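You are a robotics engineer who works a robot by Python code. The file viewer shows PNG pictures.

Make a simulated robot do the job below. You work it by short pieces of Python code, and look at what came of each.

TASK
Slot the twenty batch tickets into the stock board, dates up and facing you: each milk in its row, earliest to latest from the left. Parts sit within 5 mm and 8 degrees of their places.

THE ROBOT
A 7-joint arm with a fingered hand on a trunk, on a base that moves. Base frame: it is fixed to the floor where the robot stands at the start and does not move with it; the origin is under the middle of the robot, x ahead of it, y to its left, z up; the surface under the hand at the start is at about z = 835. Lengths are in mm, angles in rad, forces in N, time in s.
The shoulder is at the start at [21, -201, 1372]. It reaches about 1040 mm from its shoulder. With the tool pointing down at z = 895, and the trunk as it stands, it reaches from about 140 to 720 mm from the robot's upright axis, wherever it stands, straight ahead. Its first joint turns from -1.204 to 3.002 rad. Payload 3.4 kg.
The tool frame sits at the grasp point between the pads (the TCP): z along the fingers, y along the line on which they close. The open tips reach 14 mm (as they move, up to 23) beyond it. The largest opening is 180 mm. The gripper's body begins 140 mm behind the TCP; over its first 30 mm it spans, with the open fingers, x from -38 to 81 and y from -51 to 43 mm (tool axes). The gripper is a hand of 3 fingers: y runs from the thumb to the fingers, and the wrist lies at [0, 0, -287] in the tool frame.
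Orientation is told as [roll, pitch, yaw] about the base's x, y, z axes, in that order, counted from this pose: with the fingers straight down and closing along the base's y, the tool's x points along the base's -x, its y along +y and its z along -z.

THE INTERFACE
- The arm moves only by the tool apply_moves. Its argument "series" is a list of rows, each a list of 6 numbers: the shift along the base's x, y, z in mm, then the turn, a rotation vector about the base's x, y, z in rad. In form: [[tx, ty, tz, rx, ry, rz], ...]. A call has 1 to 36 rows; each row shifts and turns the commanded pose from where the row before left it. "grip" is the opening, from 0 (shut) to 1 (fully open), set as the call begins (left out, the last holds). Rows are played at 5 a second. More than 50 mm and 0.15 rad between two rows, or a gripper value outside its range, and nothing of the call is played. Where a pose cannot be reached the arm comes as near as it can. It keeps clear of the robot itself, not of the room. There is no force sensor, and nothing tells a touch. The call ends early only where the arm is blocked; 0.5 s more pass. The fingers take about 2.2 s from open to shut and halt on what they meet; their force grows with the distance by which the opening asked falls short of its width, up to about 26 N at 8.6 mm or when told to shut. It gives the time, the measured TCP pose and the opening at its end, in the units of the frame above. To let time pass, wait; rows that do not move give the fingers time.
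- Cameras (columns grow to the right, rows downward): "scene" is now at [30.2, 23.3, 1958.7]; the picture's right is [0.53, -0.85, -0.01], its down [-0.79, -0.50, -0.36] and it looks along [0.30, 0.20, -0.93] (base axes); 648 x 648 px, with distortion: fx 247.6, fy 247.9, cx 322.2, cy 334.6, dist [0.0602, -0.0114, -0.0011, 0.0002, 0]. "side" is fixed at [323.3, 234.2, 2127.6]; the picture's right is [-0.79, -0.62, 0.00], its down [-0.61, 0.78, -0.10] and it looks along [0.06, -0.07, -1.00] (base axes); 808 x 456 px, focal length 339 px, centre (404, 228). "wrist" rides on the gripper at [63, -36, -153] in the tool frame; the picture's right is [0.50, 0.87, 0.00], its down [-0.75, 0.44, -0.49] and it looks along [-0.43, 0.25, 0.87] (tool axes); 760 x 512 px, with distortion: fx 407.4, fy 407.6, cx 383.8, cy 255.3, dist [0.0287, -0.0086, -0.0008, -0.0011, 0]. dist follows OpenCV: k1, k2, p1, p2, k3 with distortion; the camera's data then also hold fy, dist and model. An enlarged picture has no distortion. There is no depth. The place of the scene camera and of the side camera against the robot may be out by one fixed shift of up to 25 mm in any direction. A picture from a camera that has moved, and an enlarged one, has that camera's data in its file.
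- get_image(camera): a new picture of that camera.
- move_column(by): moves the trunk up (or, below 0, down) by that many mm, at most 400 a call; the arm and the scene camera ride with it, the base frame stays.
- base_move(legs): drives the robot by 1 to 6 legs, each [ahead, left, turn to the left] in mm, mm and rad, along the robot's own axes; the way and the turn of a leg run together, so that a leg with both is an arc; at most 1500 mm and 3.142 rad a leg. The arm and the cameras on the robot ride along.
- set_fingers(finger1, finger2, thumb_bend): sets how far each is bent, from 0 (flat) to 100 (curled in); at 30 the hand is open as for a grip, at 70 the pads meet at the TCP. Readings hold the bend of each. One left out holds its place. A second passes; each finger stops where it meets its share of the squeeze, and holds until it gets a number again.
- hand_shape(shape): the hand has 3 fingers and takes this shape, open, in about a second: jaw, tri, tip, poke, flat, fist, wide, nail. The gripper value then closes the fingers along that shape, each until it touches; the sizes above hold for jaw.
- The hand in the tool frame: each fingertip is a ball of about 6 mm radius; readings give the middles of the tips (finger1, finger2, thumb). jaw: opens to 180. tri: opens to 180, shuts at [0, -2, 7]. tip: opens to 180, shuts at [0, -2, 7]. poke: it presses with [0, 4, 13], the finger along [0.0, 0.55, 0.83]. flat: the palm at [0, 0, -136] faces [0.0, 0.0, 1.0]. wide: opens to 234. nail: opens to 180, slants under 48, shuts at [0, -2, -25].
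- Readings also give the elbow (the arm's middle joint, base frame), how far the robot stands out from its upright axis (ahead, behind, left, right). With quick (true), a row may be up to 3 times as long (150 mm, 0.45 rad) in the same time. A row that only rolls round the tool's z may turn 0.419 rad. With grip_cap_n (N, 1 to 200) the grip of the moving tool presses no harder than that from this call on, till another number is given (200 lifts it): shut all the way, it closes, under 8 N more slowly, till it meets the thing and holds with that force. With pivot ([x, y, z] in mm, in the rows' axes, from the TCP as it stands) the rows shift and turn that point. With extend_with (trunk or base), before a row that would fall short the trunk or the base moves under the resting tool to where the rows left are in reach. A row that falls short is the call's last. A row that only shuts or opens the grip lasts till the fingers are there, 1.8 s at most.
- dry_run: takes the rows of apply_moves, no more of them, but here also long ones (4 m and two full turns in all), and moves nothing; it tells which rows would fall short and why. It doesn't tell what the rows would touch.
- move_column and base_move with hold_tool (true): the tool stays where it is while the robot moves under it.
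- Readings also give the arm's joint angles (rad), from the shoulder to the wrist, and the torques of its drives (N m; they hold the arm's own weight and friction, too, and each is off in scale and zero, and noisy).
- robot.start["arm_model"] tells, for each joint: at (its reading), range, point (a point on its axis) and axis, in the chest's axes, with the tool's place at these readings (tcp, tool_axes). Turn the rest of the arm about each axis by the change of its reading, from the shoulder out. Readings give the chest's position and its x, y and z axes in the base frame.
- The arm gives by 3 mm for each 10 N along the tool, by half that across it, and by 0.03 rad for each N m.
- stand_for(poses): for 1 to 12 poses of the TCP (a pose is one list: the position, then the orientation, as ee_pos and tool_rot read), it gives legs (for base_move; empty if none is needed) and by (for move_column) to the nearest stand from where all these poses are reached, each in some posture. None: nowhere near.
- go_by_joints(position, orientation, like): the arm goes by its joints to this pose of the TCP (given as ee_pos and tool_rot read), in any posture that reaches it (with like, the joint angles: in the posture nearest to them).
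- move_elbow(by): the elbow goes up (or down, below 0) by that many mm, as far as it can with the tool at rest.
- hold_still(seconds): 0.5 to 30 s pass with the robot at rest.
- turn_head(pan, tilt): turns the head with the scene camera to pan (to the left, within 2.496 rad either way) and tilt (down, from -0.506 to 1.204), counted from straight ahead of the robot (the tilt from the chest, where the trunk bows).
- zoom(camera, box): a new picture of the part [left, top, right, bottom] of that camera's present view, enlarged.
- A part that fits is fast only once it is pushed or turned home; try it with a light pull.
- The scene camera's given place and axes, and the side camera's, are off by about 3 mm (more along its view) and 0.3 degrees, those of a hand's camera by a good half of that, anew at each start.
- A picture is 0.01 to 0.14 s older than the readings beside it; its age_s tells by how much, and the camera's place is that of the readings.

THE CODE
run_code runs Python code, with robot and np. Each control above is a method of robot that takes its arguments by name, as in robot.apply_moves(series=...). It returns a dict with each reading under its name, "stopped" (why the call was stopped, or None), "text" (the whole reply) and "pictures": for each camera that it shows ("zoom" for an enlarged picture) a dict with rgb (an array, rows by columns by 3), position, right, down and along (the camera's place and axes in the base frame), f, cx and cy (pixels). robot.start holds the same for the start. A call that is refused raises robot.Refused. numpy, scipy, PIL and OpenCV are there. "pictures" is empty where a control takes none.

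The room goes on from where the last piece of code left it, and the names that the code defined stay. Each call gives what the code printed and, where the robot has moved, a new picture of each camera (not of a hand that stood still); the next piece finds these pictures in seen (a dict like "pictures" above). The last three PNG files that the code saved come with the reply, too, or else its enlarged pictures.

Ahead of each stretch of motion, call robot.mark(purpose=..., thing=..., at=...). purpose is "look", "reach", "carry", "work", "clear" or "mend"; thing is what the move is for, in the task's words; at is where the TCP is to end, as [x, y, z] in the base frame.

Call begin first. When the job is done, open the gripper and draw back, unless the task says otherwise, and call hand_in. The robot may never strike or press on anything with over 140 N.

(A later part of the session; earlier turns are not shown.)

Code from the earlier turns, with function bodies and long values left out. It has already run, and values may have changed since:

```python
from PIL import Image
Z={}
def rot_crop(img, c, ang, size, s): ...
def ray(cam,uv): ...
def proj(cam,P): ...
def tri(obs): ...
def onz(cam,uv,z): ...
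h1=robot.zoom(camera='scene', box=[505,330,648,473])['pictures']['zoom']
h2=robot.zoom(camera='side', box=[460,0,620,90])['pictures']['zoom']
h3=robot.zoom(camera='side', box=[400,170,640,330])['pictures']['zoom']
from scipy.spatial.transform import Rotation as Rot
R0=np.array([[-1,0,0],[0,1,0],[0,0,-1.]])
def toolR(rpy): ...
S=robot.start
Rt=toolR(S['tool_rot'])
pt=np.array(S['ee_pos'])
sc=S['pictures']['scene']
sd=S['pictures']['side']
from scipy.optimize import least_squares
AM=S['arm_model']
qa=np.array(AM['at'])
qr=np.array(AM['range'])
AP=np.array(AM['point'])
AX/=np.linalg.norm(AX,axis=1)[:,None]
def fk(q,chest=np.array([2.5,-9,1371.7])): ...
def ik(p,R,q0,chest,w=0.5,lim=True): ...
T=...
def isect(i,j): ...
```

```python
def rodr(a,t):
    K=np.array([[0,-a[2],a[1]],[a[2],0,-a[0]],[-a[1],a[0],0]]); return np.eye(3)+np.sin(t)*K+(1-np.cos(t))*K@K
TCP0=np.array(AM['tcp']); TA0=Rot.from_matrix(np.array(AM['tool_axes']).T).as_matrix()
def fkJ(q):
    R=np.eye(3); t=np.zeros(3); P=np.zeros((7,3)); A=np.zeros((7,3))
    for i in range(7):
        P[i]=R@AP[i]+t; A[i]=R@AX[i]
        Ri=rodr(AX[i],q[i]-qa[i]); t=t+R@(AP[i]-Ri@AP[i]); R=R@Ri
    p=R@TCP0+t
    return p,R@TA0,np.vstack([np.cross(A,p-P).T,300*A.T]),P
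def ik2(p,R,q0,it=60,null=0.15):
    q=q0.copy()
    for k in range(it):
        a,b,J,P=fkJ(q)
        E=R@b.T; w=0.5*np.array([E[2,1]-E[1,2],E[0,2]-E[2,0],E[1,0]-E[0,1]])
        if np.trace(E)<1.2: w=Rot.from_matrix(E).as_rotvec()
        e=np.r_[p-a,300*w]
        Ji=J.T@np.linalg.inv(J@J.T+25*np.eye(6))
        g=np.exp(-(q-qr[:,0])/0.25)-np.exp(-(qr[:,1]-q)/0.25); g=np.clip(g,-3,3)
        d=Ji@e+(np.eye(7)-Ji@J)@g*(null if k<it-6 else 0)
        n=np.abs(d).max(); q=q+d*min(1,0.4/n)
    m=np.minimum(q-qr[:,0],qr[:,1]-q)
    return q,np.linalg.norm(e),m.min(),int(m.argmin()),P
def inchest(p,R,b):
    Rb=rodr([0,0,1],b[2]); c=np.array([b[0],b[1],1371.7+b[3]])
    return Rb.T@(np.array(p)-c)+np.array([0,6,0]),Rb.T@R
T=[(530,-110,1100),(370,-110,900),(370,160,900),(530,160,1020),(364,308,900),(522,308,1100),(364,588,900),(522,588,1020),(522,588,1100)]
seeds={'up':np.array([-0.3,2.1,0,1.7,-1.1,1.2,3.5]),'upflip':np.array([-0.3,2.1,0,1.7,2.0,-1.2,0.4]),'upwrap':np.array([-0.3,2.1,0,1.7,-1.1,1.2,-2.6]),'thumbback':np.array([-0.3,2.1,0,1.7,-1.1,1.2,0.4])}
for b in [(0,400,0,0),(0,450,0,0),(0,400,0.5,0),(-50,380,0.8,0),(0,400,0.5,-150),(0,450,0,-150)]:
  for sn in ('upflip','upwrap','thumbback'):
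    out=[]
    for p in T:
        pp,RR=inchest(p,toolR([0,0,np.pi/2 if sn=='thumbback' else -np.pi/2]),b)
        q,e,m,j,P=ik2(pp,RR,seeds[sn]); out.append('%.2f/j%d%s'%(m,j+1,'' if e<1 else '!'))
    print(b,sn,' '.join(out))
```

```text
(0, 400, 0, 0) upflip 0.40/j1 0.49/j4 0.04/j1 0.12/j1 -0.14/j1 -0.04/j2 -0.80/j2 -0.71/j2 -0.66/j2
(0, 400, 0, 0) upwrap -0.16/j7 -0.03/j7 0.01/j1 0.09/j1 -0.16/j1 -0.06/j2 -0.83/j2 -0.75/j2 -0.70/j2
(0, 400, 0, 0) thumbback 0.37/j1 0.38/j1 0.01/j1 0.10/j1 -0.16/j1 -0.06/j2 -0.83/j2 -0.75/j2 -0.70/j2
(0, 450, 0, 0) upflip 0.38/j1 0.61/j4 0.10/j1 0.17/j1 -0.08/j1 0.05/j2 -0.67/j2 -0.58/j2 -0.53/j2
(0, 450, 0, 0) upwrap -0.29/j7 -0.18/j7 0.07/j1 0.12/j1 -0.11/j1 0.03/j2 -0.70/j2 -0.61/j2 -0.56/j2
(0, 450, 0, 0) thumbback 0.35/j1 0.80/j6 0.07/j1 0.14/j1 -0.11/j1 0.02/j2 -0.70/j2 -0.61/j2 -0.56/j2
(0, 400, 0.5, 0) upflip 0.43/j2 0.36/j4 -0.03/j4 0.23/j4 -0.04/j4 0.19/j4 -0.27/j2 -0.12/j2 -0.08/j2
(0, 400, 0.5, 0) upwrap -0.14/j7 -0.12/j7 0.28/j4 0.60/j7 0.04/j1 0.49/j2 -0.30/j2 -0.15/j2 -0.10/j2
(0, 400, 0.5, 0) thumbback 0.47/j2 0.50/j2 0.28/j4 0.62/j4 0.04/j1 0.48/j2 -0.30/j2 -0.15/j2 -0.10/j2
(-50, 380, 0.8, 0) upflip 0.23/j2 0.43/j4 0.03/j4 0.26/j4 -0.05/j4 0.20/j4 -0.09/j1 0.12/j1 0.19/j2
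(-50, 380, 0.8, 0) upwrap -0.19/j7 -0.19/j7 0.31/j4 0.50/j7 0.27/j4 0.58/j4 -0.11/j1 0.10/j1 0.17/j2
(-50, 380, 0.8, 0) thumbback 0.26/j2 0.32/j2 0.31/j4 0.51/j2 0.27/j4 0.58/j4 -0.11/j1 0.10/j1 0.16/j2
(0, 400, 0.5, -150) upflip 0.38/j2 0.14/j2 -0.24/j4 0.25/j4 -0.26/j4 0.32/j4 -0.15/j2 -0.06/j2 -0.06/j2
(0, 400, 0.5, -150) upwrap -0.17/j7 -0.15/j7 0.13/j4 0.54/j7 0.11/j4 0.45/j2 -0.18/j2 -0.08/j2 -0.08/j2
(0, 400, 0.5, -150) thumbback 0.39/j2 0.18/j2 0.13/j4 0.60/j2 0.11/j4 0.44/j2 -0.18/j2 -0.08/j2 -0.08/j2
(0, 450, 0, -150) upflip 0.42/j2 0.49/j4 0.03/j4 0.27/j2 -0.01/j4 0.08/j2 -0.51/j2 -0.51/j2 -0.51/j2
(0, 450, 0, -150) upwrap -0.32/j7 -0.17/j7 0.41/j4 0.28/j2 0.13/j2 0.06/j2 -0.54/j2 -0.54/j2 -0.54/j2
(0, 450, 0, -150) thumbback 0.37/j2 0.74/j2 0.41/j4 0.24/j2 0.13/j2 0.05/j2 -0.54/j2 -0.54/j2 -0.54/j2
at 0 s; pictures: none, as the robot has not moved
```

```python
rng=np.random.default_rng(0)
def allsol(p,R,b,n=40):
    pp,RR=inchest(p,R,b); sols=[]
    for k in range(n):
        q0=qr[:,0]+(qr[:,1]-qr[:,0])*rng.uniform(0.1,0.9,7)
        q,e,m,j,P=ik2(pp,RR,q0,it=70)
        if e<1 and m>-0.05 and not any(np.abs(q-s[0]).max()<0.4 for s in sols): sols.append((q,m,j,P[3]))
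    return sorted(sols,key=lambda s:-s[1])
for b in [(0,420,0,60),(0,400,0.5,60)]:
  for p in [(530,-110,1100),(370,-110,900),(364,308,900),(364,588,900),(522,588,1100)]:
    print(b,p)
    for s in allsol(p,toolR([0,0,-np.pi/2]),b): print('   ',s[0],round(s[1],2),s[2]+1,s[3].round(0))
```

```text
(0, 420, 0, 60) (530, -110, 1100)
    [1.9  0.01 2.08 1.59 1.21 1.08 1.72] 0.41 2 [ 387. -223.  112.]
    [ 0.97  1.2  -0.92  1.6   1.37 -1.66  0.32] 0.34 6 [ 163. -543.  -71.]
    [ 1.63 -0.07  1.81  1.2  -1.71 -1.38 -1.1 ] 0.33 2 [ 404. -196.   18.]
    [-0.87  2.14  0.39  1.59  1.98 -1.05  0.25] 0.29 1 [ 202. -510.  122.]
    [ 1.29 -0.07  1.26  1.21 -1.2  -1.74 -1.07] 0.26 6 [ 392. -198.  -94.]
    [-0.84  2.37 -0.14  1.3  -0.49  0.87  2.76] 0.2 2 [ 241. -465.  162.]
    [ 0.73  1.01 -0.29  1.23 -2.15  1.88  3.  ] 0.0 7 [ 184. -514. -134.]
(0, 420, 0, 60) (370, -110, 900)
    [ 0.71  1.48 -1.35  1.88  1.27 -0.99  0.48] 0.63 4 [  66. -574.  -42.]
    [ 1.16  1.48 -1.84  1.88  1.29 -0.95  0.5 ] 0.63 4 [  75. -574.  -30.]
    [-0.22  1.    0.    1.86  0.97 -1.52  0.24] 0.49 6 [   4. -518. -207.]
    [ 1.44 -0.01  2.1   1.49 -1.47 -1.04 -1.55] 0.39 2 [ 398. -218.  -63.]
    [ 1.24 -0.13  1.95  1.87  2.02  1.29  1.27] 0.27 2 [ 379. -173. -133.]
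    [-0.1   0.72  0.41  1.56 -2.42  1.73  2.83] 0.17 7 [  19. -459. -278.]
    [-1.    2.08 -0.06  1.89  1.53 -0.44  0.61] 0.15 1 [ 191. -530.   77.]
    [-1.07  2.29 -0.36  1.67 -0.1   0.22  2.34] 0.08 1 [ 248. -488.   95.]
    [-1.09  2.4  -0.42  1.81  0.6   0.14  1.72] 0.06 1 [ 275. -462.  104.]
    [ 0.07  0.36  0.41  1.76  0.33 -1.96 -0.33] 0.05 6 [  72. -342. -350.]
(0, 420, 0, 60) (364, 308, 900)
    [ 1.34  0.7  -1.96  1.9  -1.94  1.12 -1.83] 0.6 3 [ 319. -420.  -80.]
    [ 0.96  0.77 -1.48  1.91 -2.1   1.39 -1.98] 0.6 4 [ 263. -440. -166.]
    [ 0.72  0.78 -1.42  2.22  0.82 -1.56  1.4 ] 0.29 4 [ 217. -441. -217.]
    [ 1.17  0.78 -1.94  2.24  0.92 -1.27  1.61] 0.28 4 [ 285. -443. -121.]
    [ 0.33  0.61 -0.98  2.2   0.63 -1.81  1.15] 0.19 6 [ 143. -392. -305.]
    [-0.08 -0.43  0.2   2.17  2.71  1.96  2.72] -0.03 2 [  21.  -39. -353.]
    [-0.05 -0.15 -0.33  2.05 -0.18 -2.04  0.24] -0.04 6 [  29. -126. -378.]
(0, 420, 0, 60) (364, 588, 900)
    [ 1.08  0.04 -1.63  1.44 -2.05  1.43 -1.7 ] 0.44 2 [ 357. -178. -181.]
    [ 1.3   0.01 -2.    1.8   1.19 -1.23  1.92] 0.41 2 [ 385. -169. -114.]
    [ 0.53 -0.03 -1.26  1.72  0.53 -1.87  1.39] 0.13 6 [ 222. -153. -324.]
(0, 420, 0, 60) (522, 588, 1100)
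    [ 1.56  0.03 -1.68  1.54  1.57 -1.46  1.51] 0.43 2 [ 403. -173.   -5.]
    [ 1.51  0.   -1.6   1.13 -1.61  1.52 -2.01] 0.4 2 [ 402. -161.  -23.]
(0, 400, 0.5, 60) (530, -110, 1100)
    [2.14 0.5  1.89 1.87 1.17 0.9  1.5 ] 0.64 4 [ 295. -404.  168.]
    [1.73 0.39 1.76 1.89 1.5  1.29 1.39] 0.63 4 [ 358. -368.   52.]
    [ 1.29  2.   -1.54  1.89  1.62 -1.32  0.38] 0.56 2 [-109. -555.   42.]
    [ 1.51  0.39  1.66  1.49 -1.52 -1.51 -1.38] 0.5 6 [ 361. -369.  -20.]
    [ 0.57  2.07 -1.15  1.88  1.88 -0.98  0.31] 0.5 2 [ -57. -544.  144.]
    [2.52 0.66 1.95 1.81 0.66 0.63 1.82] 0.45 1 [ 194. -452.  228.]
    [-0.29  2.32 -1.18  1.69  0.    0.6   2.33] 0.24 2 [  99. -493.  231.]
    [-0.83  1.02  1.08  1.88  1.28 -1.83  0.32] 0.18 6 [-102. -537. -126.]
    [ 0.3   2.1  -1.21  1.54 -0.84  0.87  2.92] 0.08 7 [ -21. -539.  169.]
    [-0.8   2.53 -0.96  1.58 -2.58 -0.74 -0.98] 0.03 2 [ 245. -434.  200.]
(0, 400, 0.5, 60) (370, -110, 900)
    [ 0.09  1.92 -1.63  1.82 -0.27  0.11  2.32] 0.65 2 [   7. -565.  105.]
    [-0.    1.93 -1.57  1.93  0.33  0.01  1.75] 0.58 4 [  18. -563.  110.]
    [ 0.61  1.95 -1.88  2.05  1.18 -0.36  0.8 ] 0.47 4 [ -57. -561.   92.]
    [-0.72  2.06 -0.89  2.02  2.26  0.12  0.11] 0.44 1 [ 137. -544.  110.]
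    [ 1.29  0.5   2.14  1.68 -1.26 -1.19 -1.81] 0.43 3 [ 325. -401. -104.]
    [-0.76  0.44  0.87  2.01  0.82 -1.66  0.04] 0.34 6 [-200. -382. -256.]
    [2.4  1.07 2.25 2.03 2.2  0.15 0.17] 0.32 3 [ 142. -542.  110.]
    [-0.87  2.08 -0.8   1.73 -2.39 -0.23 -1.45] 0.29 1 [ 160. -539.   96.]
    [ 1.42  2.14 -2.28  2.05  1.19 -0.81  0.53] 0.28 3 [-171. -530.   10.]
    [-0.64  0.4   1.15  1.73 -2.39  1.74  2.75] 0.25 7 [-177. -372. -280.]
(0, 400, 0.5, 60) (364, 308, 900)
    [ 1.04  1.22 -1.73  2.15 -2.11  1.14 -1.58] 0.36 4 [ 155. -544.  -82.]
    [ 0.38  1.2  -0.97  2.16 -2.18  1.33 -1.74] 0.36 4 [  97. -542. -143.]
    [-0.31  0.46 -0.25  2.39  0.36 -1.92  1.04] 0.08 6 [ -60. -358. -339.]
    [-0.11  1.01 -0.66  2.43  0.64 -1.57  1.53] 0.08 4 [  18. -509. -220.]
    [ 0.91  1.26 -1.84  2.44  0.7  -1.2   1.88] 0.07 4 [ 130. -550.  -94.]
    [-0.28  0.02 -0.04  2.32  0.01 -2.04  0.55] -0.03 6 [ -59. -200. -377.]
(0, 400, 0.5, 60) (364, 588, 900)
    [ 0.97  0.48 -1.44  1.68 -2.11  1.47 -1.45] 0.53 6 [ 314. -345. -194.]
    [ 0.9   0.5  -1.55  2.01  0.92 -1.54  2.01] 0.47 6 [ 296. -351. -215.]
    [ 0.05 -0.34 -0.08  1.93  2.78  1.98 -2.69] 0.03 6 [  68.  -64. -359.]
    [ 0.17 -0.04 -0.65  1.87  0.09 -2.03  1.19] -0.02 6 [ 108. -161. -372.]
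(0, 400, 0.5, 60) (522, 588, 1100)
    [ 1.52  0.61 -1.63  1.88  1.51 -1.5   1.77] 0.51 6 [ 350. -389.  -16.]
    [ 1.51  0.58 -1.6   1.49 -1.61  1.5  -1.74] 0.51 6 [ 356. -379.  -18.]
at 0 s; pictures: none, as the robot has not moved
```

```python
PICS={'start':S['pictures']}
robot.mark(purpose='reach', thing='batch tickets in the rack', at=[420,-33,1234])
r=robot.base_move(legs=[[-10,410,0]])
print(r['text'])
```

```text
clock: 2.7
ee_pos: [412.5, -41.8, 1233.5]
tool_rot: [0.006, 0.0, 0.007]
finger_gap: 180.1
shape: jaw
bend: [30.0, 30.0, 30.0]
fingertips: [[82.9, 47.8, 6.7], [-82.7, 47.5, 6.7], [-0.1, -96.5, 7.1]]
joint angles: [-0.108, 2.117, 0.026, 1.724, -1.044, 1.403, 1.719]
joint torques: [9.67, 19.17, 6.4, -3.27, 0.97, 0.17, 0.05]
elbow: [68.5, -125.6, 1568.4]
trunk travel left (down, up): [-478.0, 65.0]
robot x, y, heading: [-16.5, 402.1, 0.009]
stands out: [513.0, 261.0, 250.0, 615.0]
chest position: [-7.6, 393.5, 1370.1]
chest axes: [[1.0, 0.0073, -0.0039], [-0.0073, 1.0, 0.0062], [0.0039, -0.0062, 1.0]]
head pan, tilt: [0.562, 1.199]
at 3 s; pictures: scene, wrist, side
```

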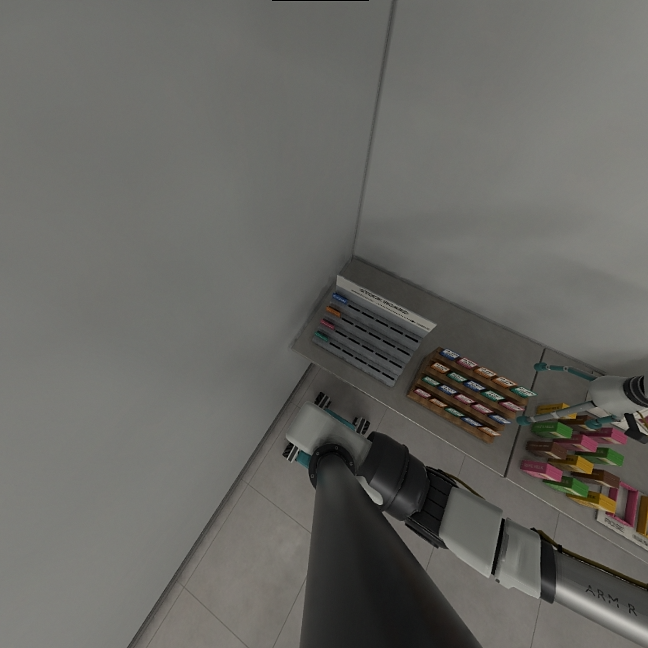

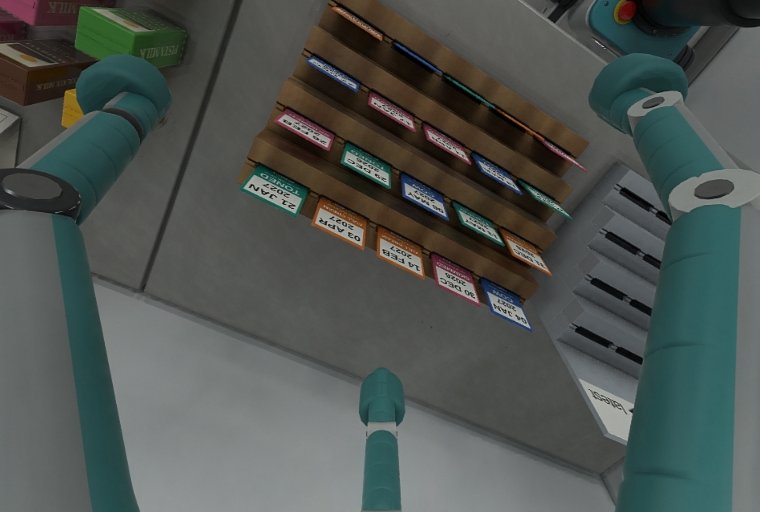

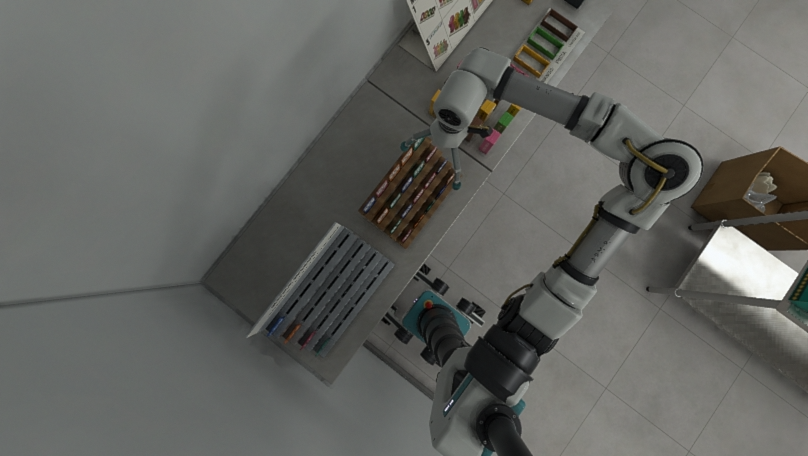

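```python
import pickle
def zoom(cam,box): return robot.zoom(camera=cam,box=[float(b) for b in box])['pictures']['zoom']
PICS['p1']=dict(seen); st1=r
Z['sc2_board']=zoom('scene',[305,272,440,407])
Z['sc2_boardL']=zoom('scene',[305,280,413,388])
Z['sc2_rack']=zoom('scene',[403,325,538,460])
Z['w1_rack']=zoom('wrist',[200,0,640,340])
Z['w1_board']=zoom('wrist',[480,150,760,450])
Z['w1_slot']=zoom('wrist',[545,290,672,376])
Z['w1_t']=zoom('wrist',[225,130,385,260])
Image.fromarray(Z['sc2_board']['rgb']).resize((1296,1296),Image.LANCZOS).save('a.png')
Image.fromarray(Z['w1_slot']['rgb']).resize((1520,1024),Image.LANCZOS).save('b.png')
Image.fromarray(Z['w1_t']['rgb']).resize((1520,1024),Image.LANCZOS).save('c.png')
```

```text
at 3 s; pictures: a.png, b.png, c.png
```

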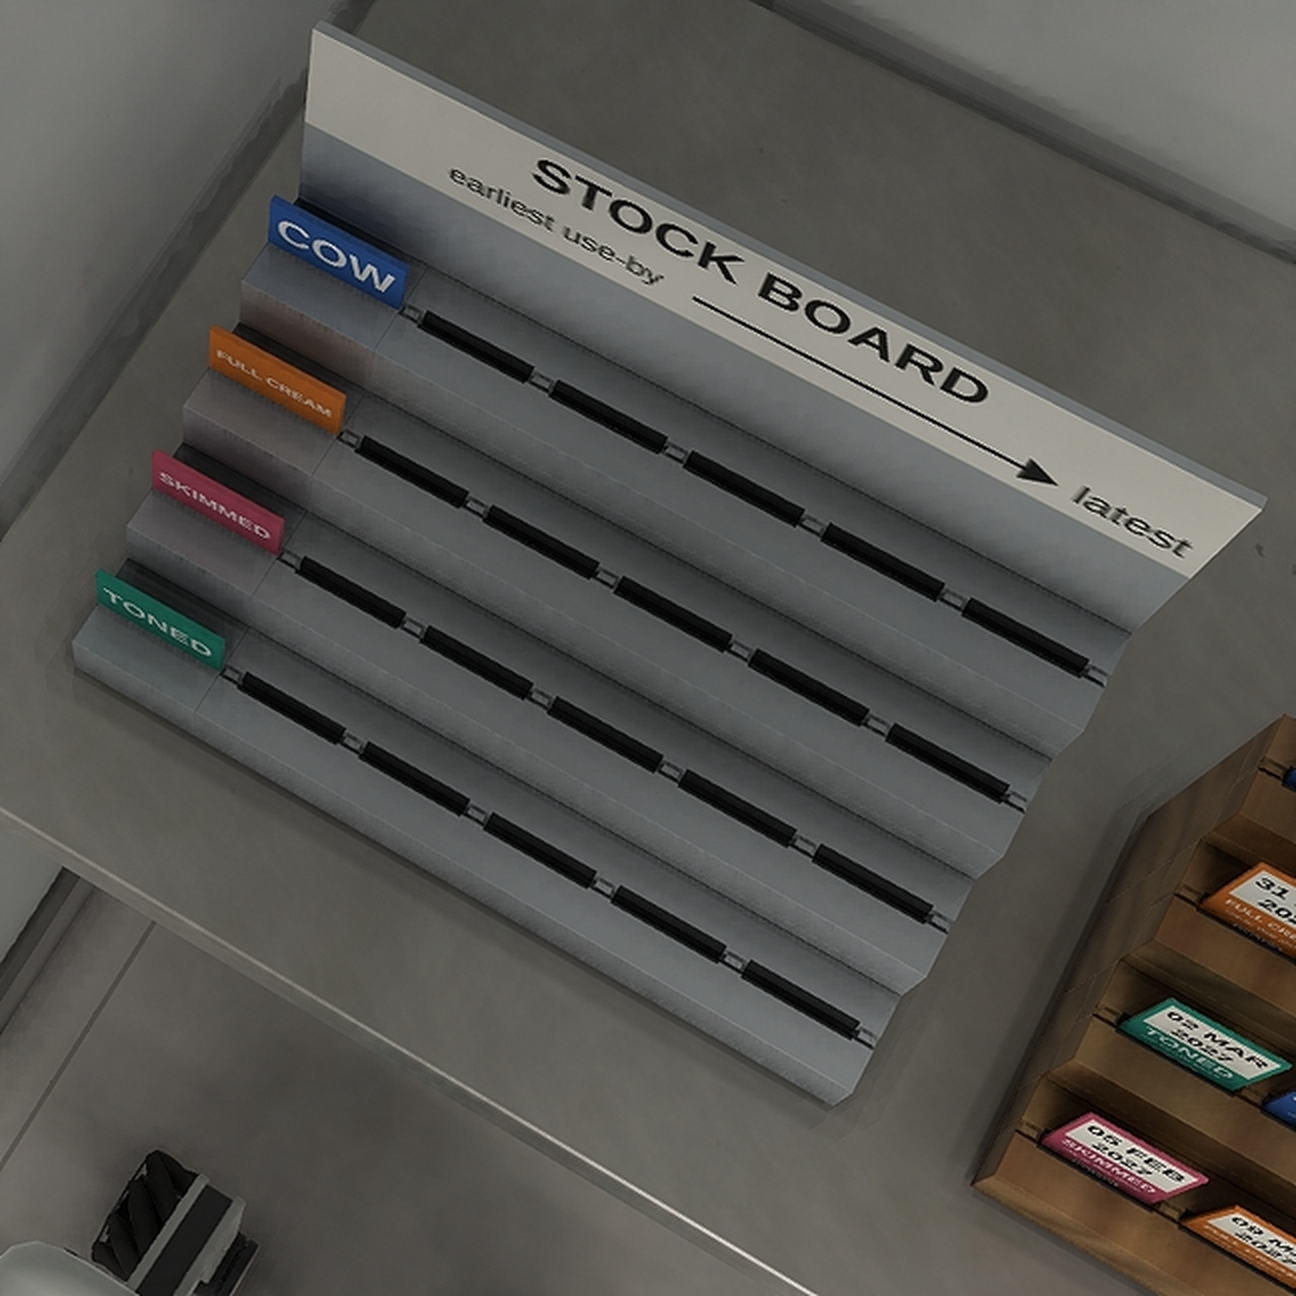

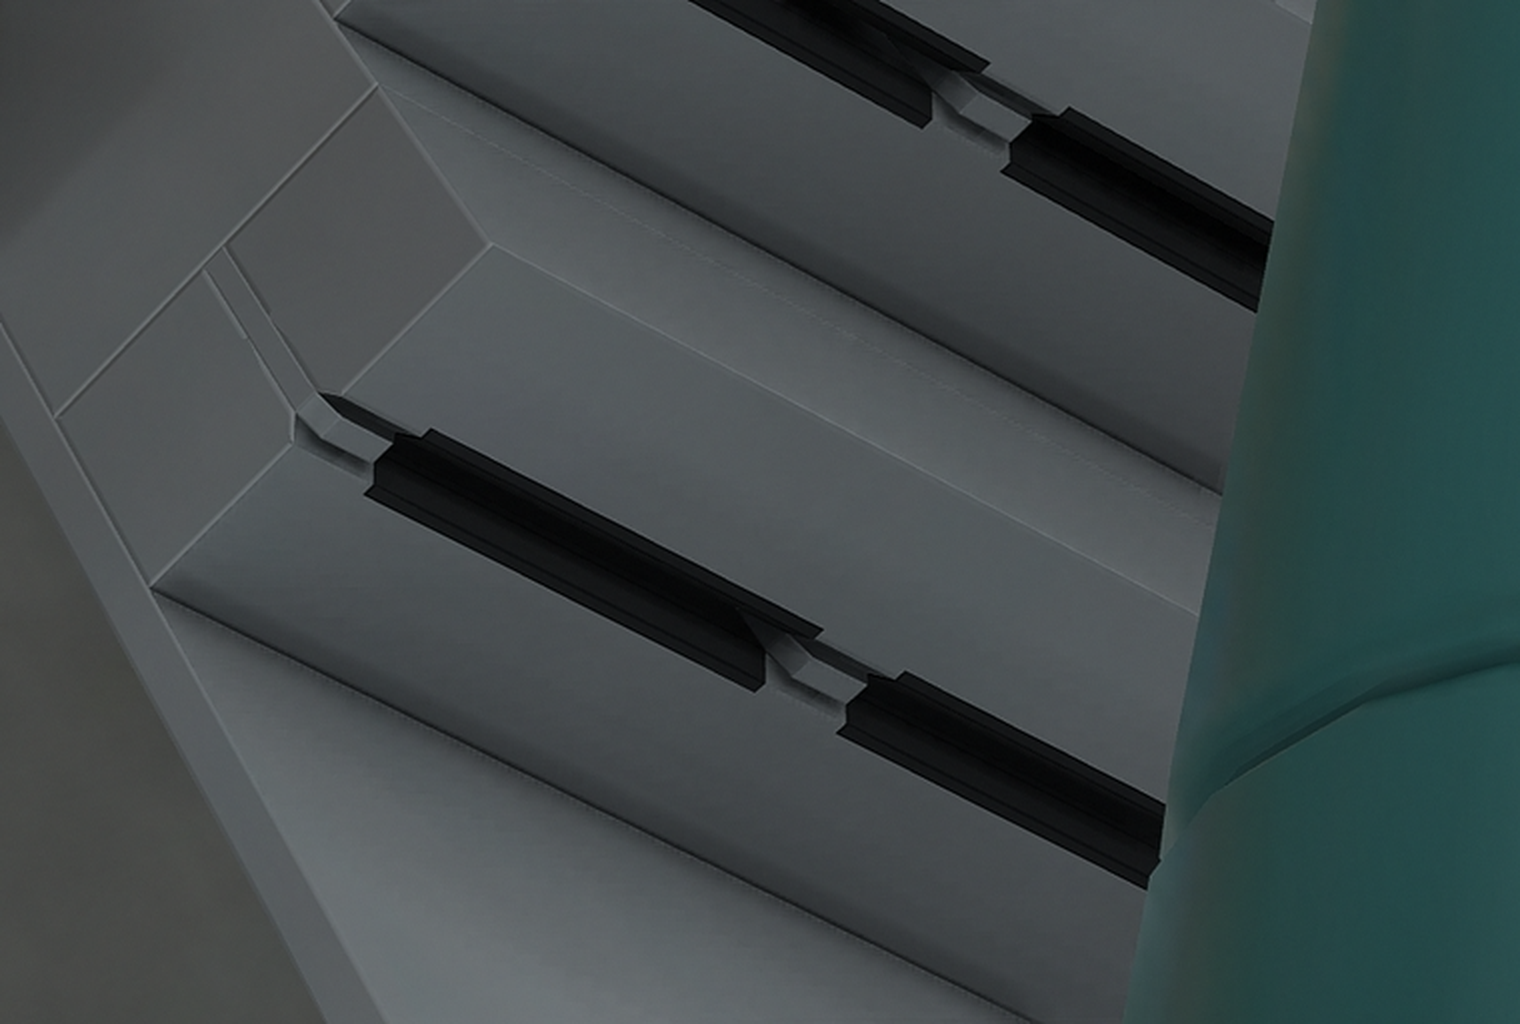

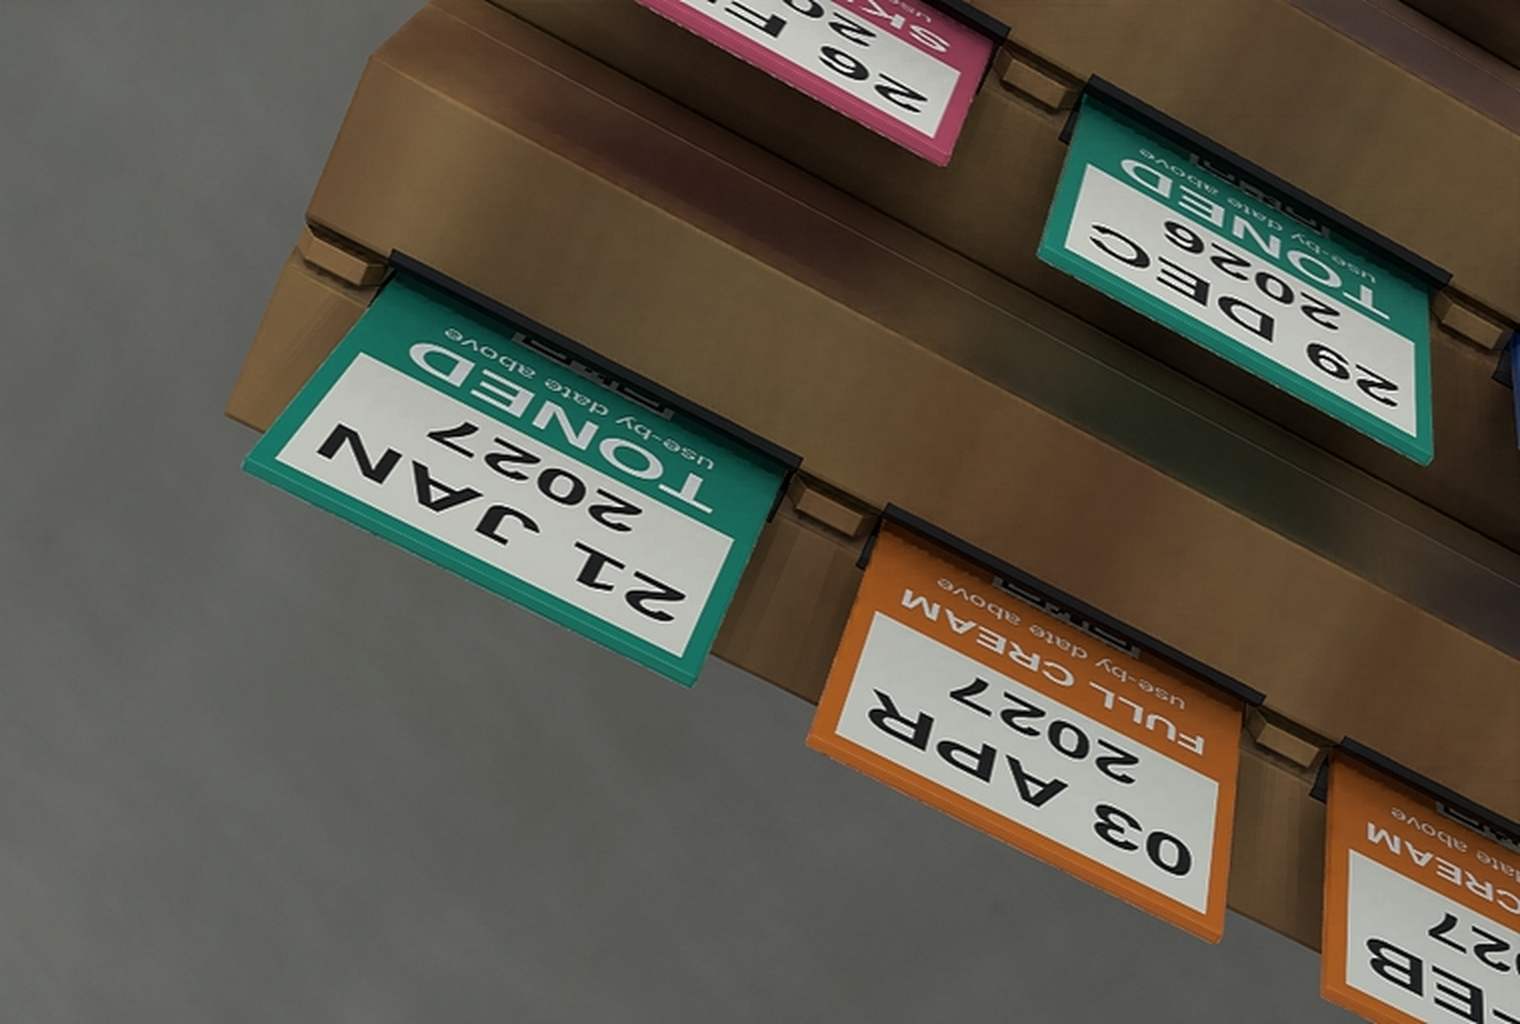

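```python
T=[(476,-43,1170),(530,-110,1115),(530,-110,1030),(370,-110,900),(370,160,900),(530,160,1030),(364,308,900),(522,308,1100),(364,588,900),(522,588,1020),(522,588,1100)]
for dz in (0,60):
  b=(-7.6,399.5,-0.007,dz); q=np.array([0.9,1.2,-1.1,1.75,1.35,-1.45,0.5])
  for p in T:
    pp,RR=inchest(p,toolR([0,0,-np.pi/2]),b); q,e,m,j,P=ik2(pp,RR,q,it=40); print(dz,p,q,round(m,2),j+1,P[3].round(0))
print(robot.dry_run(series=[[60,0,-60,0,0,-1.57]])['text'])
```

```text
0 (476, -43, 1170) [ 1.51  1.31 -1.28  1.93  1.64 -1.79  0.62] 0.22 6 [ 149. -556.    5.]
0 (530, -110, 1115) [ 1.57  1.23 -1.5   1.63  1.58 -1.64  0.39] 0.37 6 [ 176. -545.    6.]
0 (530, -110, 1030) [ 1.47  1.22 -1.59  1.62  1.54 -1.46  0.39] 0.55 6 [ 178. -544.  -13.]
0 (370, -110, 900) [ 1.15  1.53 -1.67  2.    1.32 -1.11  0.52] 0.51 4 [  61. -576.  -19.]
0 (370, 160, 900) [ 1.1   1.13 -1.67  2.33  1.06 -1.33  1.26] 0.18 4 [ 187. -529.  -86.]
0 (530, 160, 1030) [ 1.49  0.93 -1.62  1.95  1.49 -1.48  1.02] 0.53 6 [ 273. -482.  -19.]
0 (364, 308, 900) [ 1.22  0.76 -1.82  2.31  1.05 -1.39  1.62] 0.2 4 [ 299. -435. -106.]
0 (522, 308, 1100) [ 1.71  0.64 -1.71  1.96  1.66 -1.48  1.3 ] 0.53 6 [ 342. -397.   46.]
0 (364, 588, 900) [ 1.33 -0.01 -1.86  1.82  1.26 -1.36  1.89] 0.4 2 [ 389. -161.  -99.]
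0 (522, 588, 1020) [ 1.55 -0.05 -1.72  1.44  1.57 -1.42  1.48] 0.35 2 [ 400. -143.  -10.]
0 (522, 588, 1100) [ 1.71 -0.04 -1.69  1.45  1.73 -1.46  1.47] 0.36 2 [ 398. -144.   51.]
60 (476, -43, 1170) [ 1.3   1.31 -1.2   1.95  1.55 -1.7   0.61] 0.31 6 [ 143. -558.  -19.]
60 (530, -110, 1115) [ 1.35  1.22 -1.37  1.62  1.5  -1.56  0.38] 0.44 6 [ 175. -544.  -25.]
60 (530, -110, 1030) [ 1.26  1.2  -1.47  1.58  1.46 -1.39  0.38] 0.62 6 [ 181. -540.  -45.]
60 (370, -110, 900) [ 0.92  1.45 -1.57  1.91  1.25 -1.    0.54] 0.61 4 [  81. -571.  -44.]
60 (370, 160, 900) [ 0.9   1.08 -1.59  2.22  0.93 -1.29  1.23] 0.29 4 [ 182. -518. -127.]
60 (530, 160, 1030) [ 1.3   0.91 -1.54  1.91  1.36 -1.45  1.01] 0.56 6 [ 271. -477.  -65.]
60 (364, 308, 900) [ 1.03  0.73 -1.76  2.2   0.92 -1.38  1.56] 0.32 4 [ 279. -428. -159.]
60 (522, 308, 1100) [ 1.55  0.64 -1.67  1.95  1.52 -1.47  1.31] 0.54 6 [ 345. -398.   -7.]
60 (364, 588, 900) [ 1.16 -0.   -1.85  1.72  1.11 -1.37  1.82] 0.4 2 [ 367. -161. -161.]
60 (522, 588, 1020) [ 1.41 -0.06 -1.71  1.39  1.44 -1.41  1.46] 0.34 2 [ 395. -140.  -63.]
60 (522, 588, 1100) [ 1.58 -0.04 -1.7   1.45  1.6  -1.44  1.48] 0.36 2 [ 401. -145.    1.]
every row is in reach
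fingertips at the last pose, as now bent (base frame): [[519.0, 47.0, 1169.0], [520.0, -119.0, 1169.0], [375.0, -38.0, 1169.0]]
at 3 s; pictures: scene, wrist, side
```

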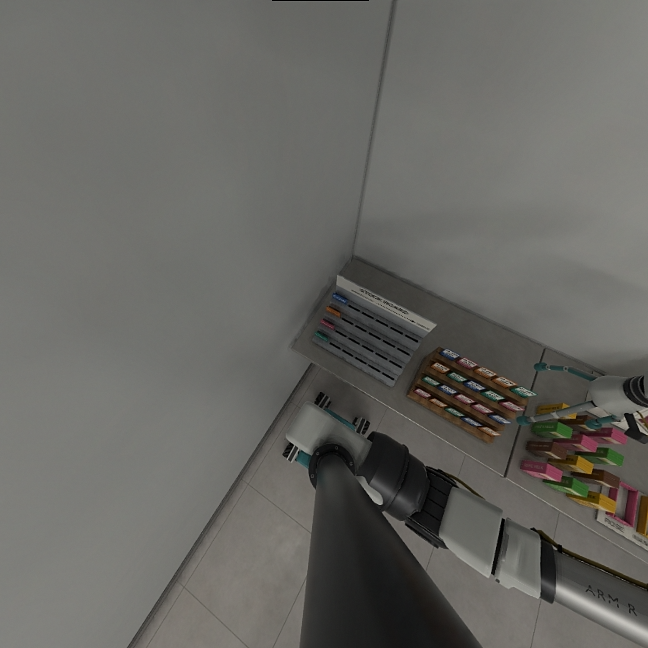

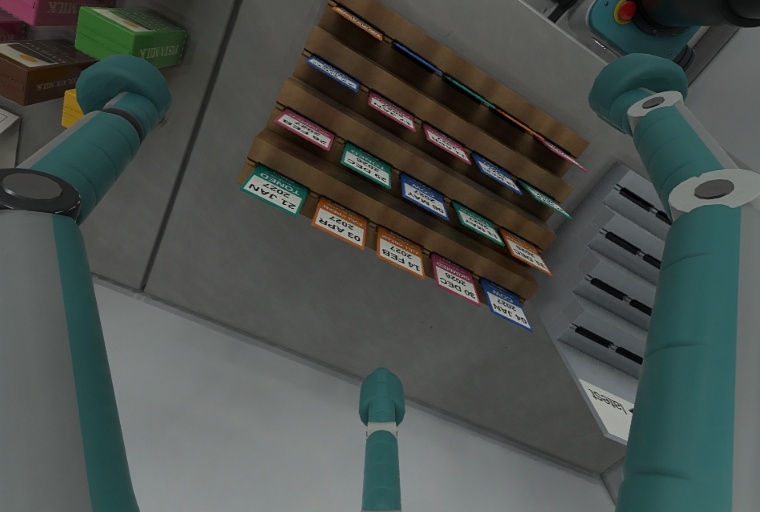

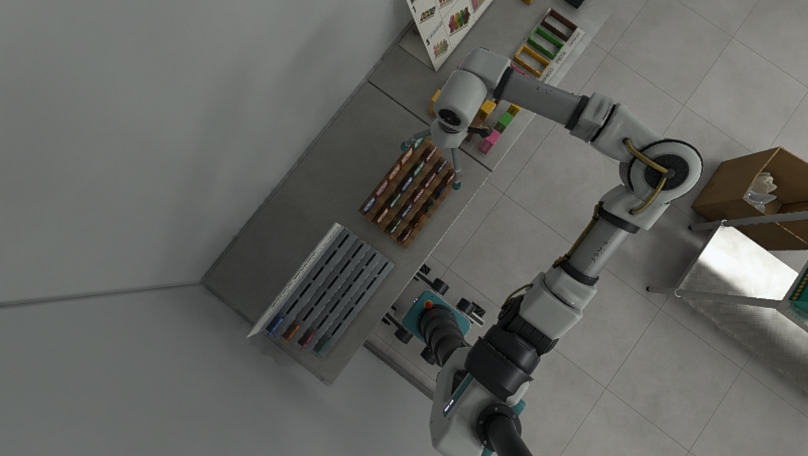

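```python
qc=np.array(st1['joint angles']); ch=np.array(st1['chest position'])
b=(-7.6,399.5,-0.007,0)
for p,seed in [((476,-43,1170),[0.9,1.3,-0.9,1.9,1.35,-1.7,0.6]),((476,-43,1170),[-0.3,2.1,0,1.9,2.0,-1.2,0.4]),((476,-43,1170),[0.6,1.7,-0.8,1.9,1.6,-1.6,0.5])]:
    pp,RR=inchest(p,toolR([0,0,-np.pi/2]),b); q,e,m,j,P=ik2(pp,RR,np.array(seed),it=20,null=0)
    print(q,m,P[3]+ch)
    for s in np.linspace(0,1,9):
        a,R,J,P=fkJ(qc+(q-qc)*s); print('  ',round(s,2),(a+ch).round(0),R[:,2],(P[5]+ch).round(0))
```

```text
[ 1.1   1.23 -0.78  1.93  1.55 -1.94  0.62] 0.06469494101183804 [ 153.52 -155.22 1327.27]
   0.0 [ 409.  -39. 1240.] [ 0.01 -0.01 -1.  ] [ 407.  -37. 1528.]
   0.12 [ 508.   44. 1308.] [ 0.43  0.4  -0.81] [ 385.  -71. 1541.]
   0.25 [ 591.   44. 1433.] [ 0.77  0.51 -0.38] [ 370. -103. 1543.]
   0.38 [ 638.  -44. 1530.] [ 0.95  0.3  -0.01] [ 364. -131. 1534.]
   0.5 [ 657. -163. 1533.] [ 1.   -0.05  0.06] [ 370. -148. 1516.]
   0.62 [ 658. -235. 1439.] [ 0.94 -0.29 -0.19] [ 389. -151. 1494.]
   0.75 [ 636. -217. 1307.] [ 0.76 -0.29 -0.58] [ 417. -134. 1473.]
   0.88 [ 576. -129. 1203.] [ 0.44 -0.11 -0.89] [ 449.  -96. 1459.]
   1.0 [ 479.  -40. 1168.] [-0.  0. -1.] [ 479.  -40. 1456.]
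[-0.43  2.21  0.27  1.9   2.07 -1.19  0.45] 0.36036321256575343 [ 136.66 -103.08 1574.06]
   0.0 [ 409.  -39. 1240.] [ 0.01 -0.01 -1.  ] [ 407.  -37. 1528.]
   0.12 [ 487.   82. 1288.] [ 0.24  0.38 -0.89] [ 416.  -26. 1545.]
   0.25 [ 568.  147. 1374.] [ 0.49  0.59 -0.64] [ 428.  -24. 1558.]
   0.38 [ 647.  140. 1453.] [ 0.72  0.58 -0.38] [ 441.  -28. 1563.]
   0.5 [ 709.   74. 1481.] [ 0.88  0.38 -0.27] [ 455.  -35. 1559.]
   0.62 [ 733.  -12. 1440.] [ 0.92  0.11 -0.37] [ 467.  -43. 1545.]
   0.75 [ 701.  -74. 1344.] [ 0.78 -0.09 -0.62] [ 477.  -48. 1521.]
   0.88 [ 611.  -84. 1237.] [ 0.45 -0.13 -0.88] [ 481.  -48. 1490.]
   1.0 [ 479.  -40. 1168.] [ 0. -0. -1.] [ 479.  -40. 1456.]
[ 0.89  1.11 -0.47  1.92  1.45 -2.1   0.61] -0.09178704314289776 [ 170.52 -138.54 1280.11]
   0.0 [ 409.  -39. 1240.] [ 0.01 -0.01 -1.  ] [ 407.  -37. 1528.]
   0.12 [ 516.   50. 1310.] [ 0.45  0.41 -0.8 ] [ 388.  -67. 1539.]
   0.25 [ 601.   52. 1443.] [ 0.79  0.51 -0.34] [ 375.  -96. 1542.]
   0.38 [ 645.  -41. 1546.] [0.96 0.28 0.04] [ 370. -122. 1534.]
   0.5 [ 659. -168. 1547.] [ 0.99 -0.1   0.1 ] [ 375. -139. 1517.]
   0.62 [ 656. -243. 1447.] [ 0.92 -0.35 -0.17] [ 392. -143. 1495.]
   0.75 [ 632. -223. 1308.] [ 0.75 -0.33 -0.58] [ 418. -128. 1474.]
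   0.88 [ 572. -131. 1203.] [ 0.43 -0.13 -0.89] [ 449.  -94. 1460.]
   1.0 [ 479.  -40. 1168.] [ 0.  0. -1.] [ 479.  -40. 1456.]
at 3 s; pictures: none, as the robot has not moved
```

```python
robot.mark(purpose='reach', thing='batch ticket TONED 29 DEC 2026', at=[470,-43,1170])
try:
    r=robot.go_by_joints(position=[470,-43,1170], orientation=[0,0,-1.5708], like=[1.45,1.33,-1.28,1.93,1.62,-1.77,0.62])
    print(r['text'])
except robot.Refused as e: print('refused',e)
```

```text
clock: 9.2
ee_pos: [470.6, -42.2, 1170.1]
tool_rot: [-0.001, 0.005, -1.575]
finger_gap: 180.1
shape: jaw
bend: [30.0, 30.0, 30.0]
fingertips: [[82.9, 47.8, 6.7], [-82.7, 47.5, 6.7], [-0.1, -96.5, 7.1]]
joint angles: [1.436, 1.33, -1.175, 1.967, 1.641, -1.829, 0.649]
joint torques: [13.31, 4.27, 6.99, 0.69, -0.51, 0.17, 0.01]
elbow: [134.8, -163.6, 1368.5]
trunk travel left (down, up): [-478.0, 65.0]
robot x, y, heading: [-12.0, 404.7, 0.011]
stands out: [536.0, 261.0, 250.0, 652.0]
chest position: [-7.5, 393.7, 1373.8]
chest axes: [[1.0, 0.0073, -0.0043], [-0.0072, 1.0, 0.0058], [0.0043, -0.0058, 1.0]]
head pan, tilt: [0.562, 1.201]
at 9 s; pictures: scene, wrist, side
```

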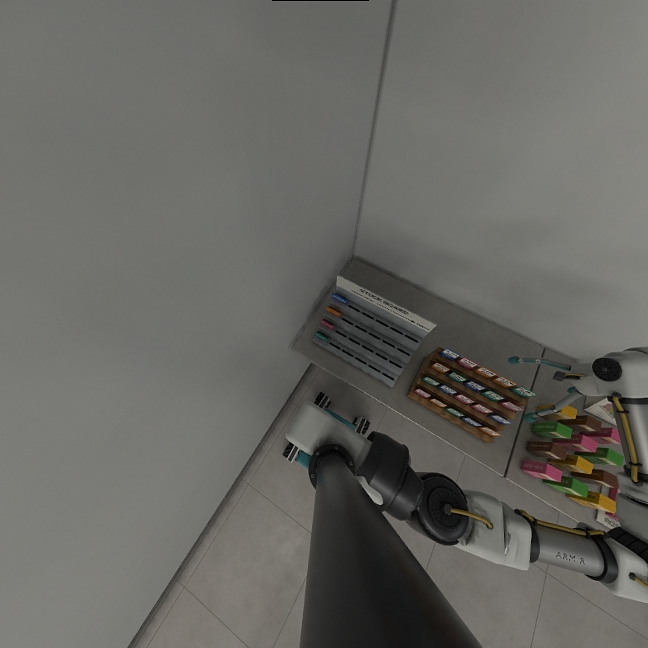

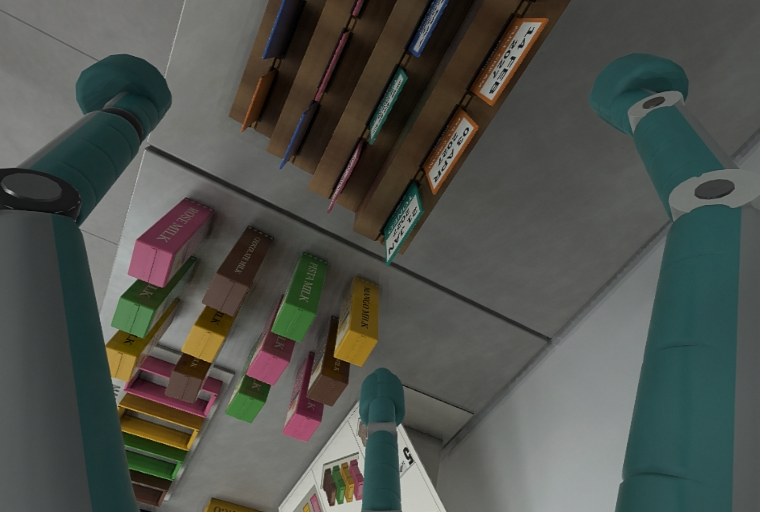

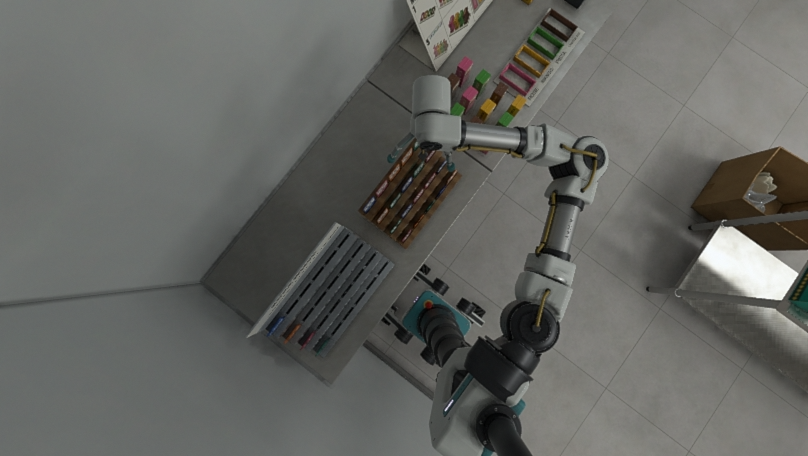

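```python
PICS['p2']=dict(seen); st2=r
Z['w2_rack']=zoom('wrist',[200,0,600,280])
Z['w2_t']=zoom('wrist',[310,50,530,200])
Image.fromarray(Z['w2_rack']['rgb']).resize((1520,1024),Image.LANCZOS).save('a.png')
Image.fromarray(Z['w1_rack']['rgb']).resize((1520,1024),Image.LANCZOS).save('b.png')
Image.fromarray(Z['sc2_rack']['rgb']).resize((1296,1296),Image.LANCZOS).save('c.png')
for k in ('w1_rack','w2_rack','sc2_rack'): print(k,{a:b for a,b in Z[k].items() if a!='rgb'})
```

```text
w1_rack {'position': array([ 350.4,  -79.4, 1387.1]), 'right': array([-0.51,  0.86,  0.01]), 'down': array([0.75, 0.44, 0.49]), 'along': array([ 0.42,  0.25, -0.87]), 'f': 617.7, 'cx': 325.5, 'cy': 382.5, 'age_s': 0.028}
w2_rack {'position': array([ 435.2,   18.9, 1323.5]), 'right': array([0.87, 0.5 , 0.  ]), 'down': array([ 0.43, -0.76,  0.49]), 'along': array([ 0.24, -0.42, -0.87]), 'f': 751.3, 'cx': 350.0, 'cy': 465.2, 'age_s': 0.045}
sc2_rack {'position': array([  19.1,  424.7, 1958.7]), 'right': array([ 0.54, -0.84, -0.01]), 'down': array([-0.79, -0.5 , -0.36]), 'along': array([ 0.3 ,  0.2 , -0.93]), 'f': 1210.7, 'cx': -378.5, 'cy': 46.3, 'age_s': 0.046}
at 9 s; pictures: a.png, b.png, c.png
```

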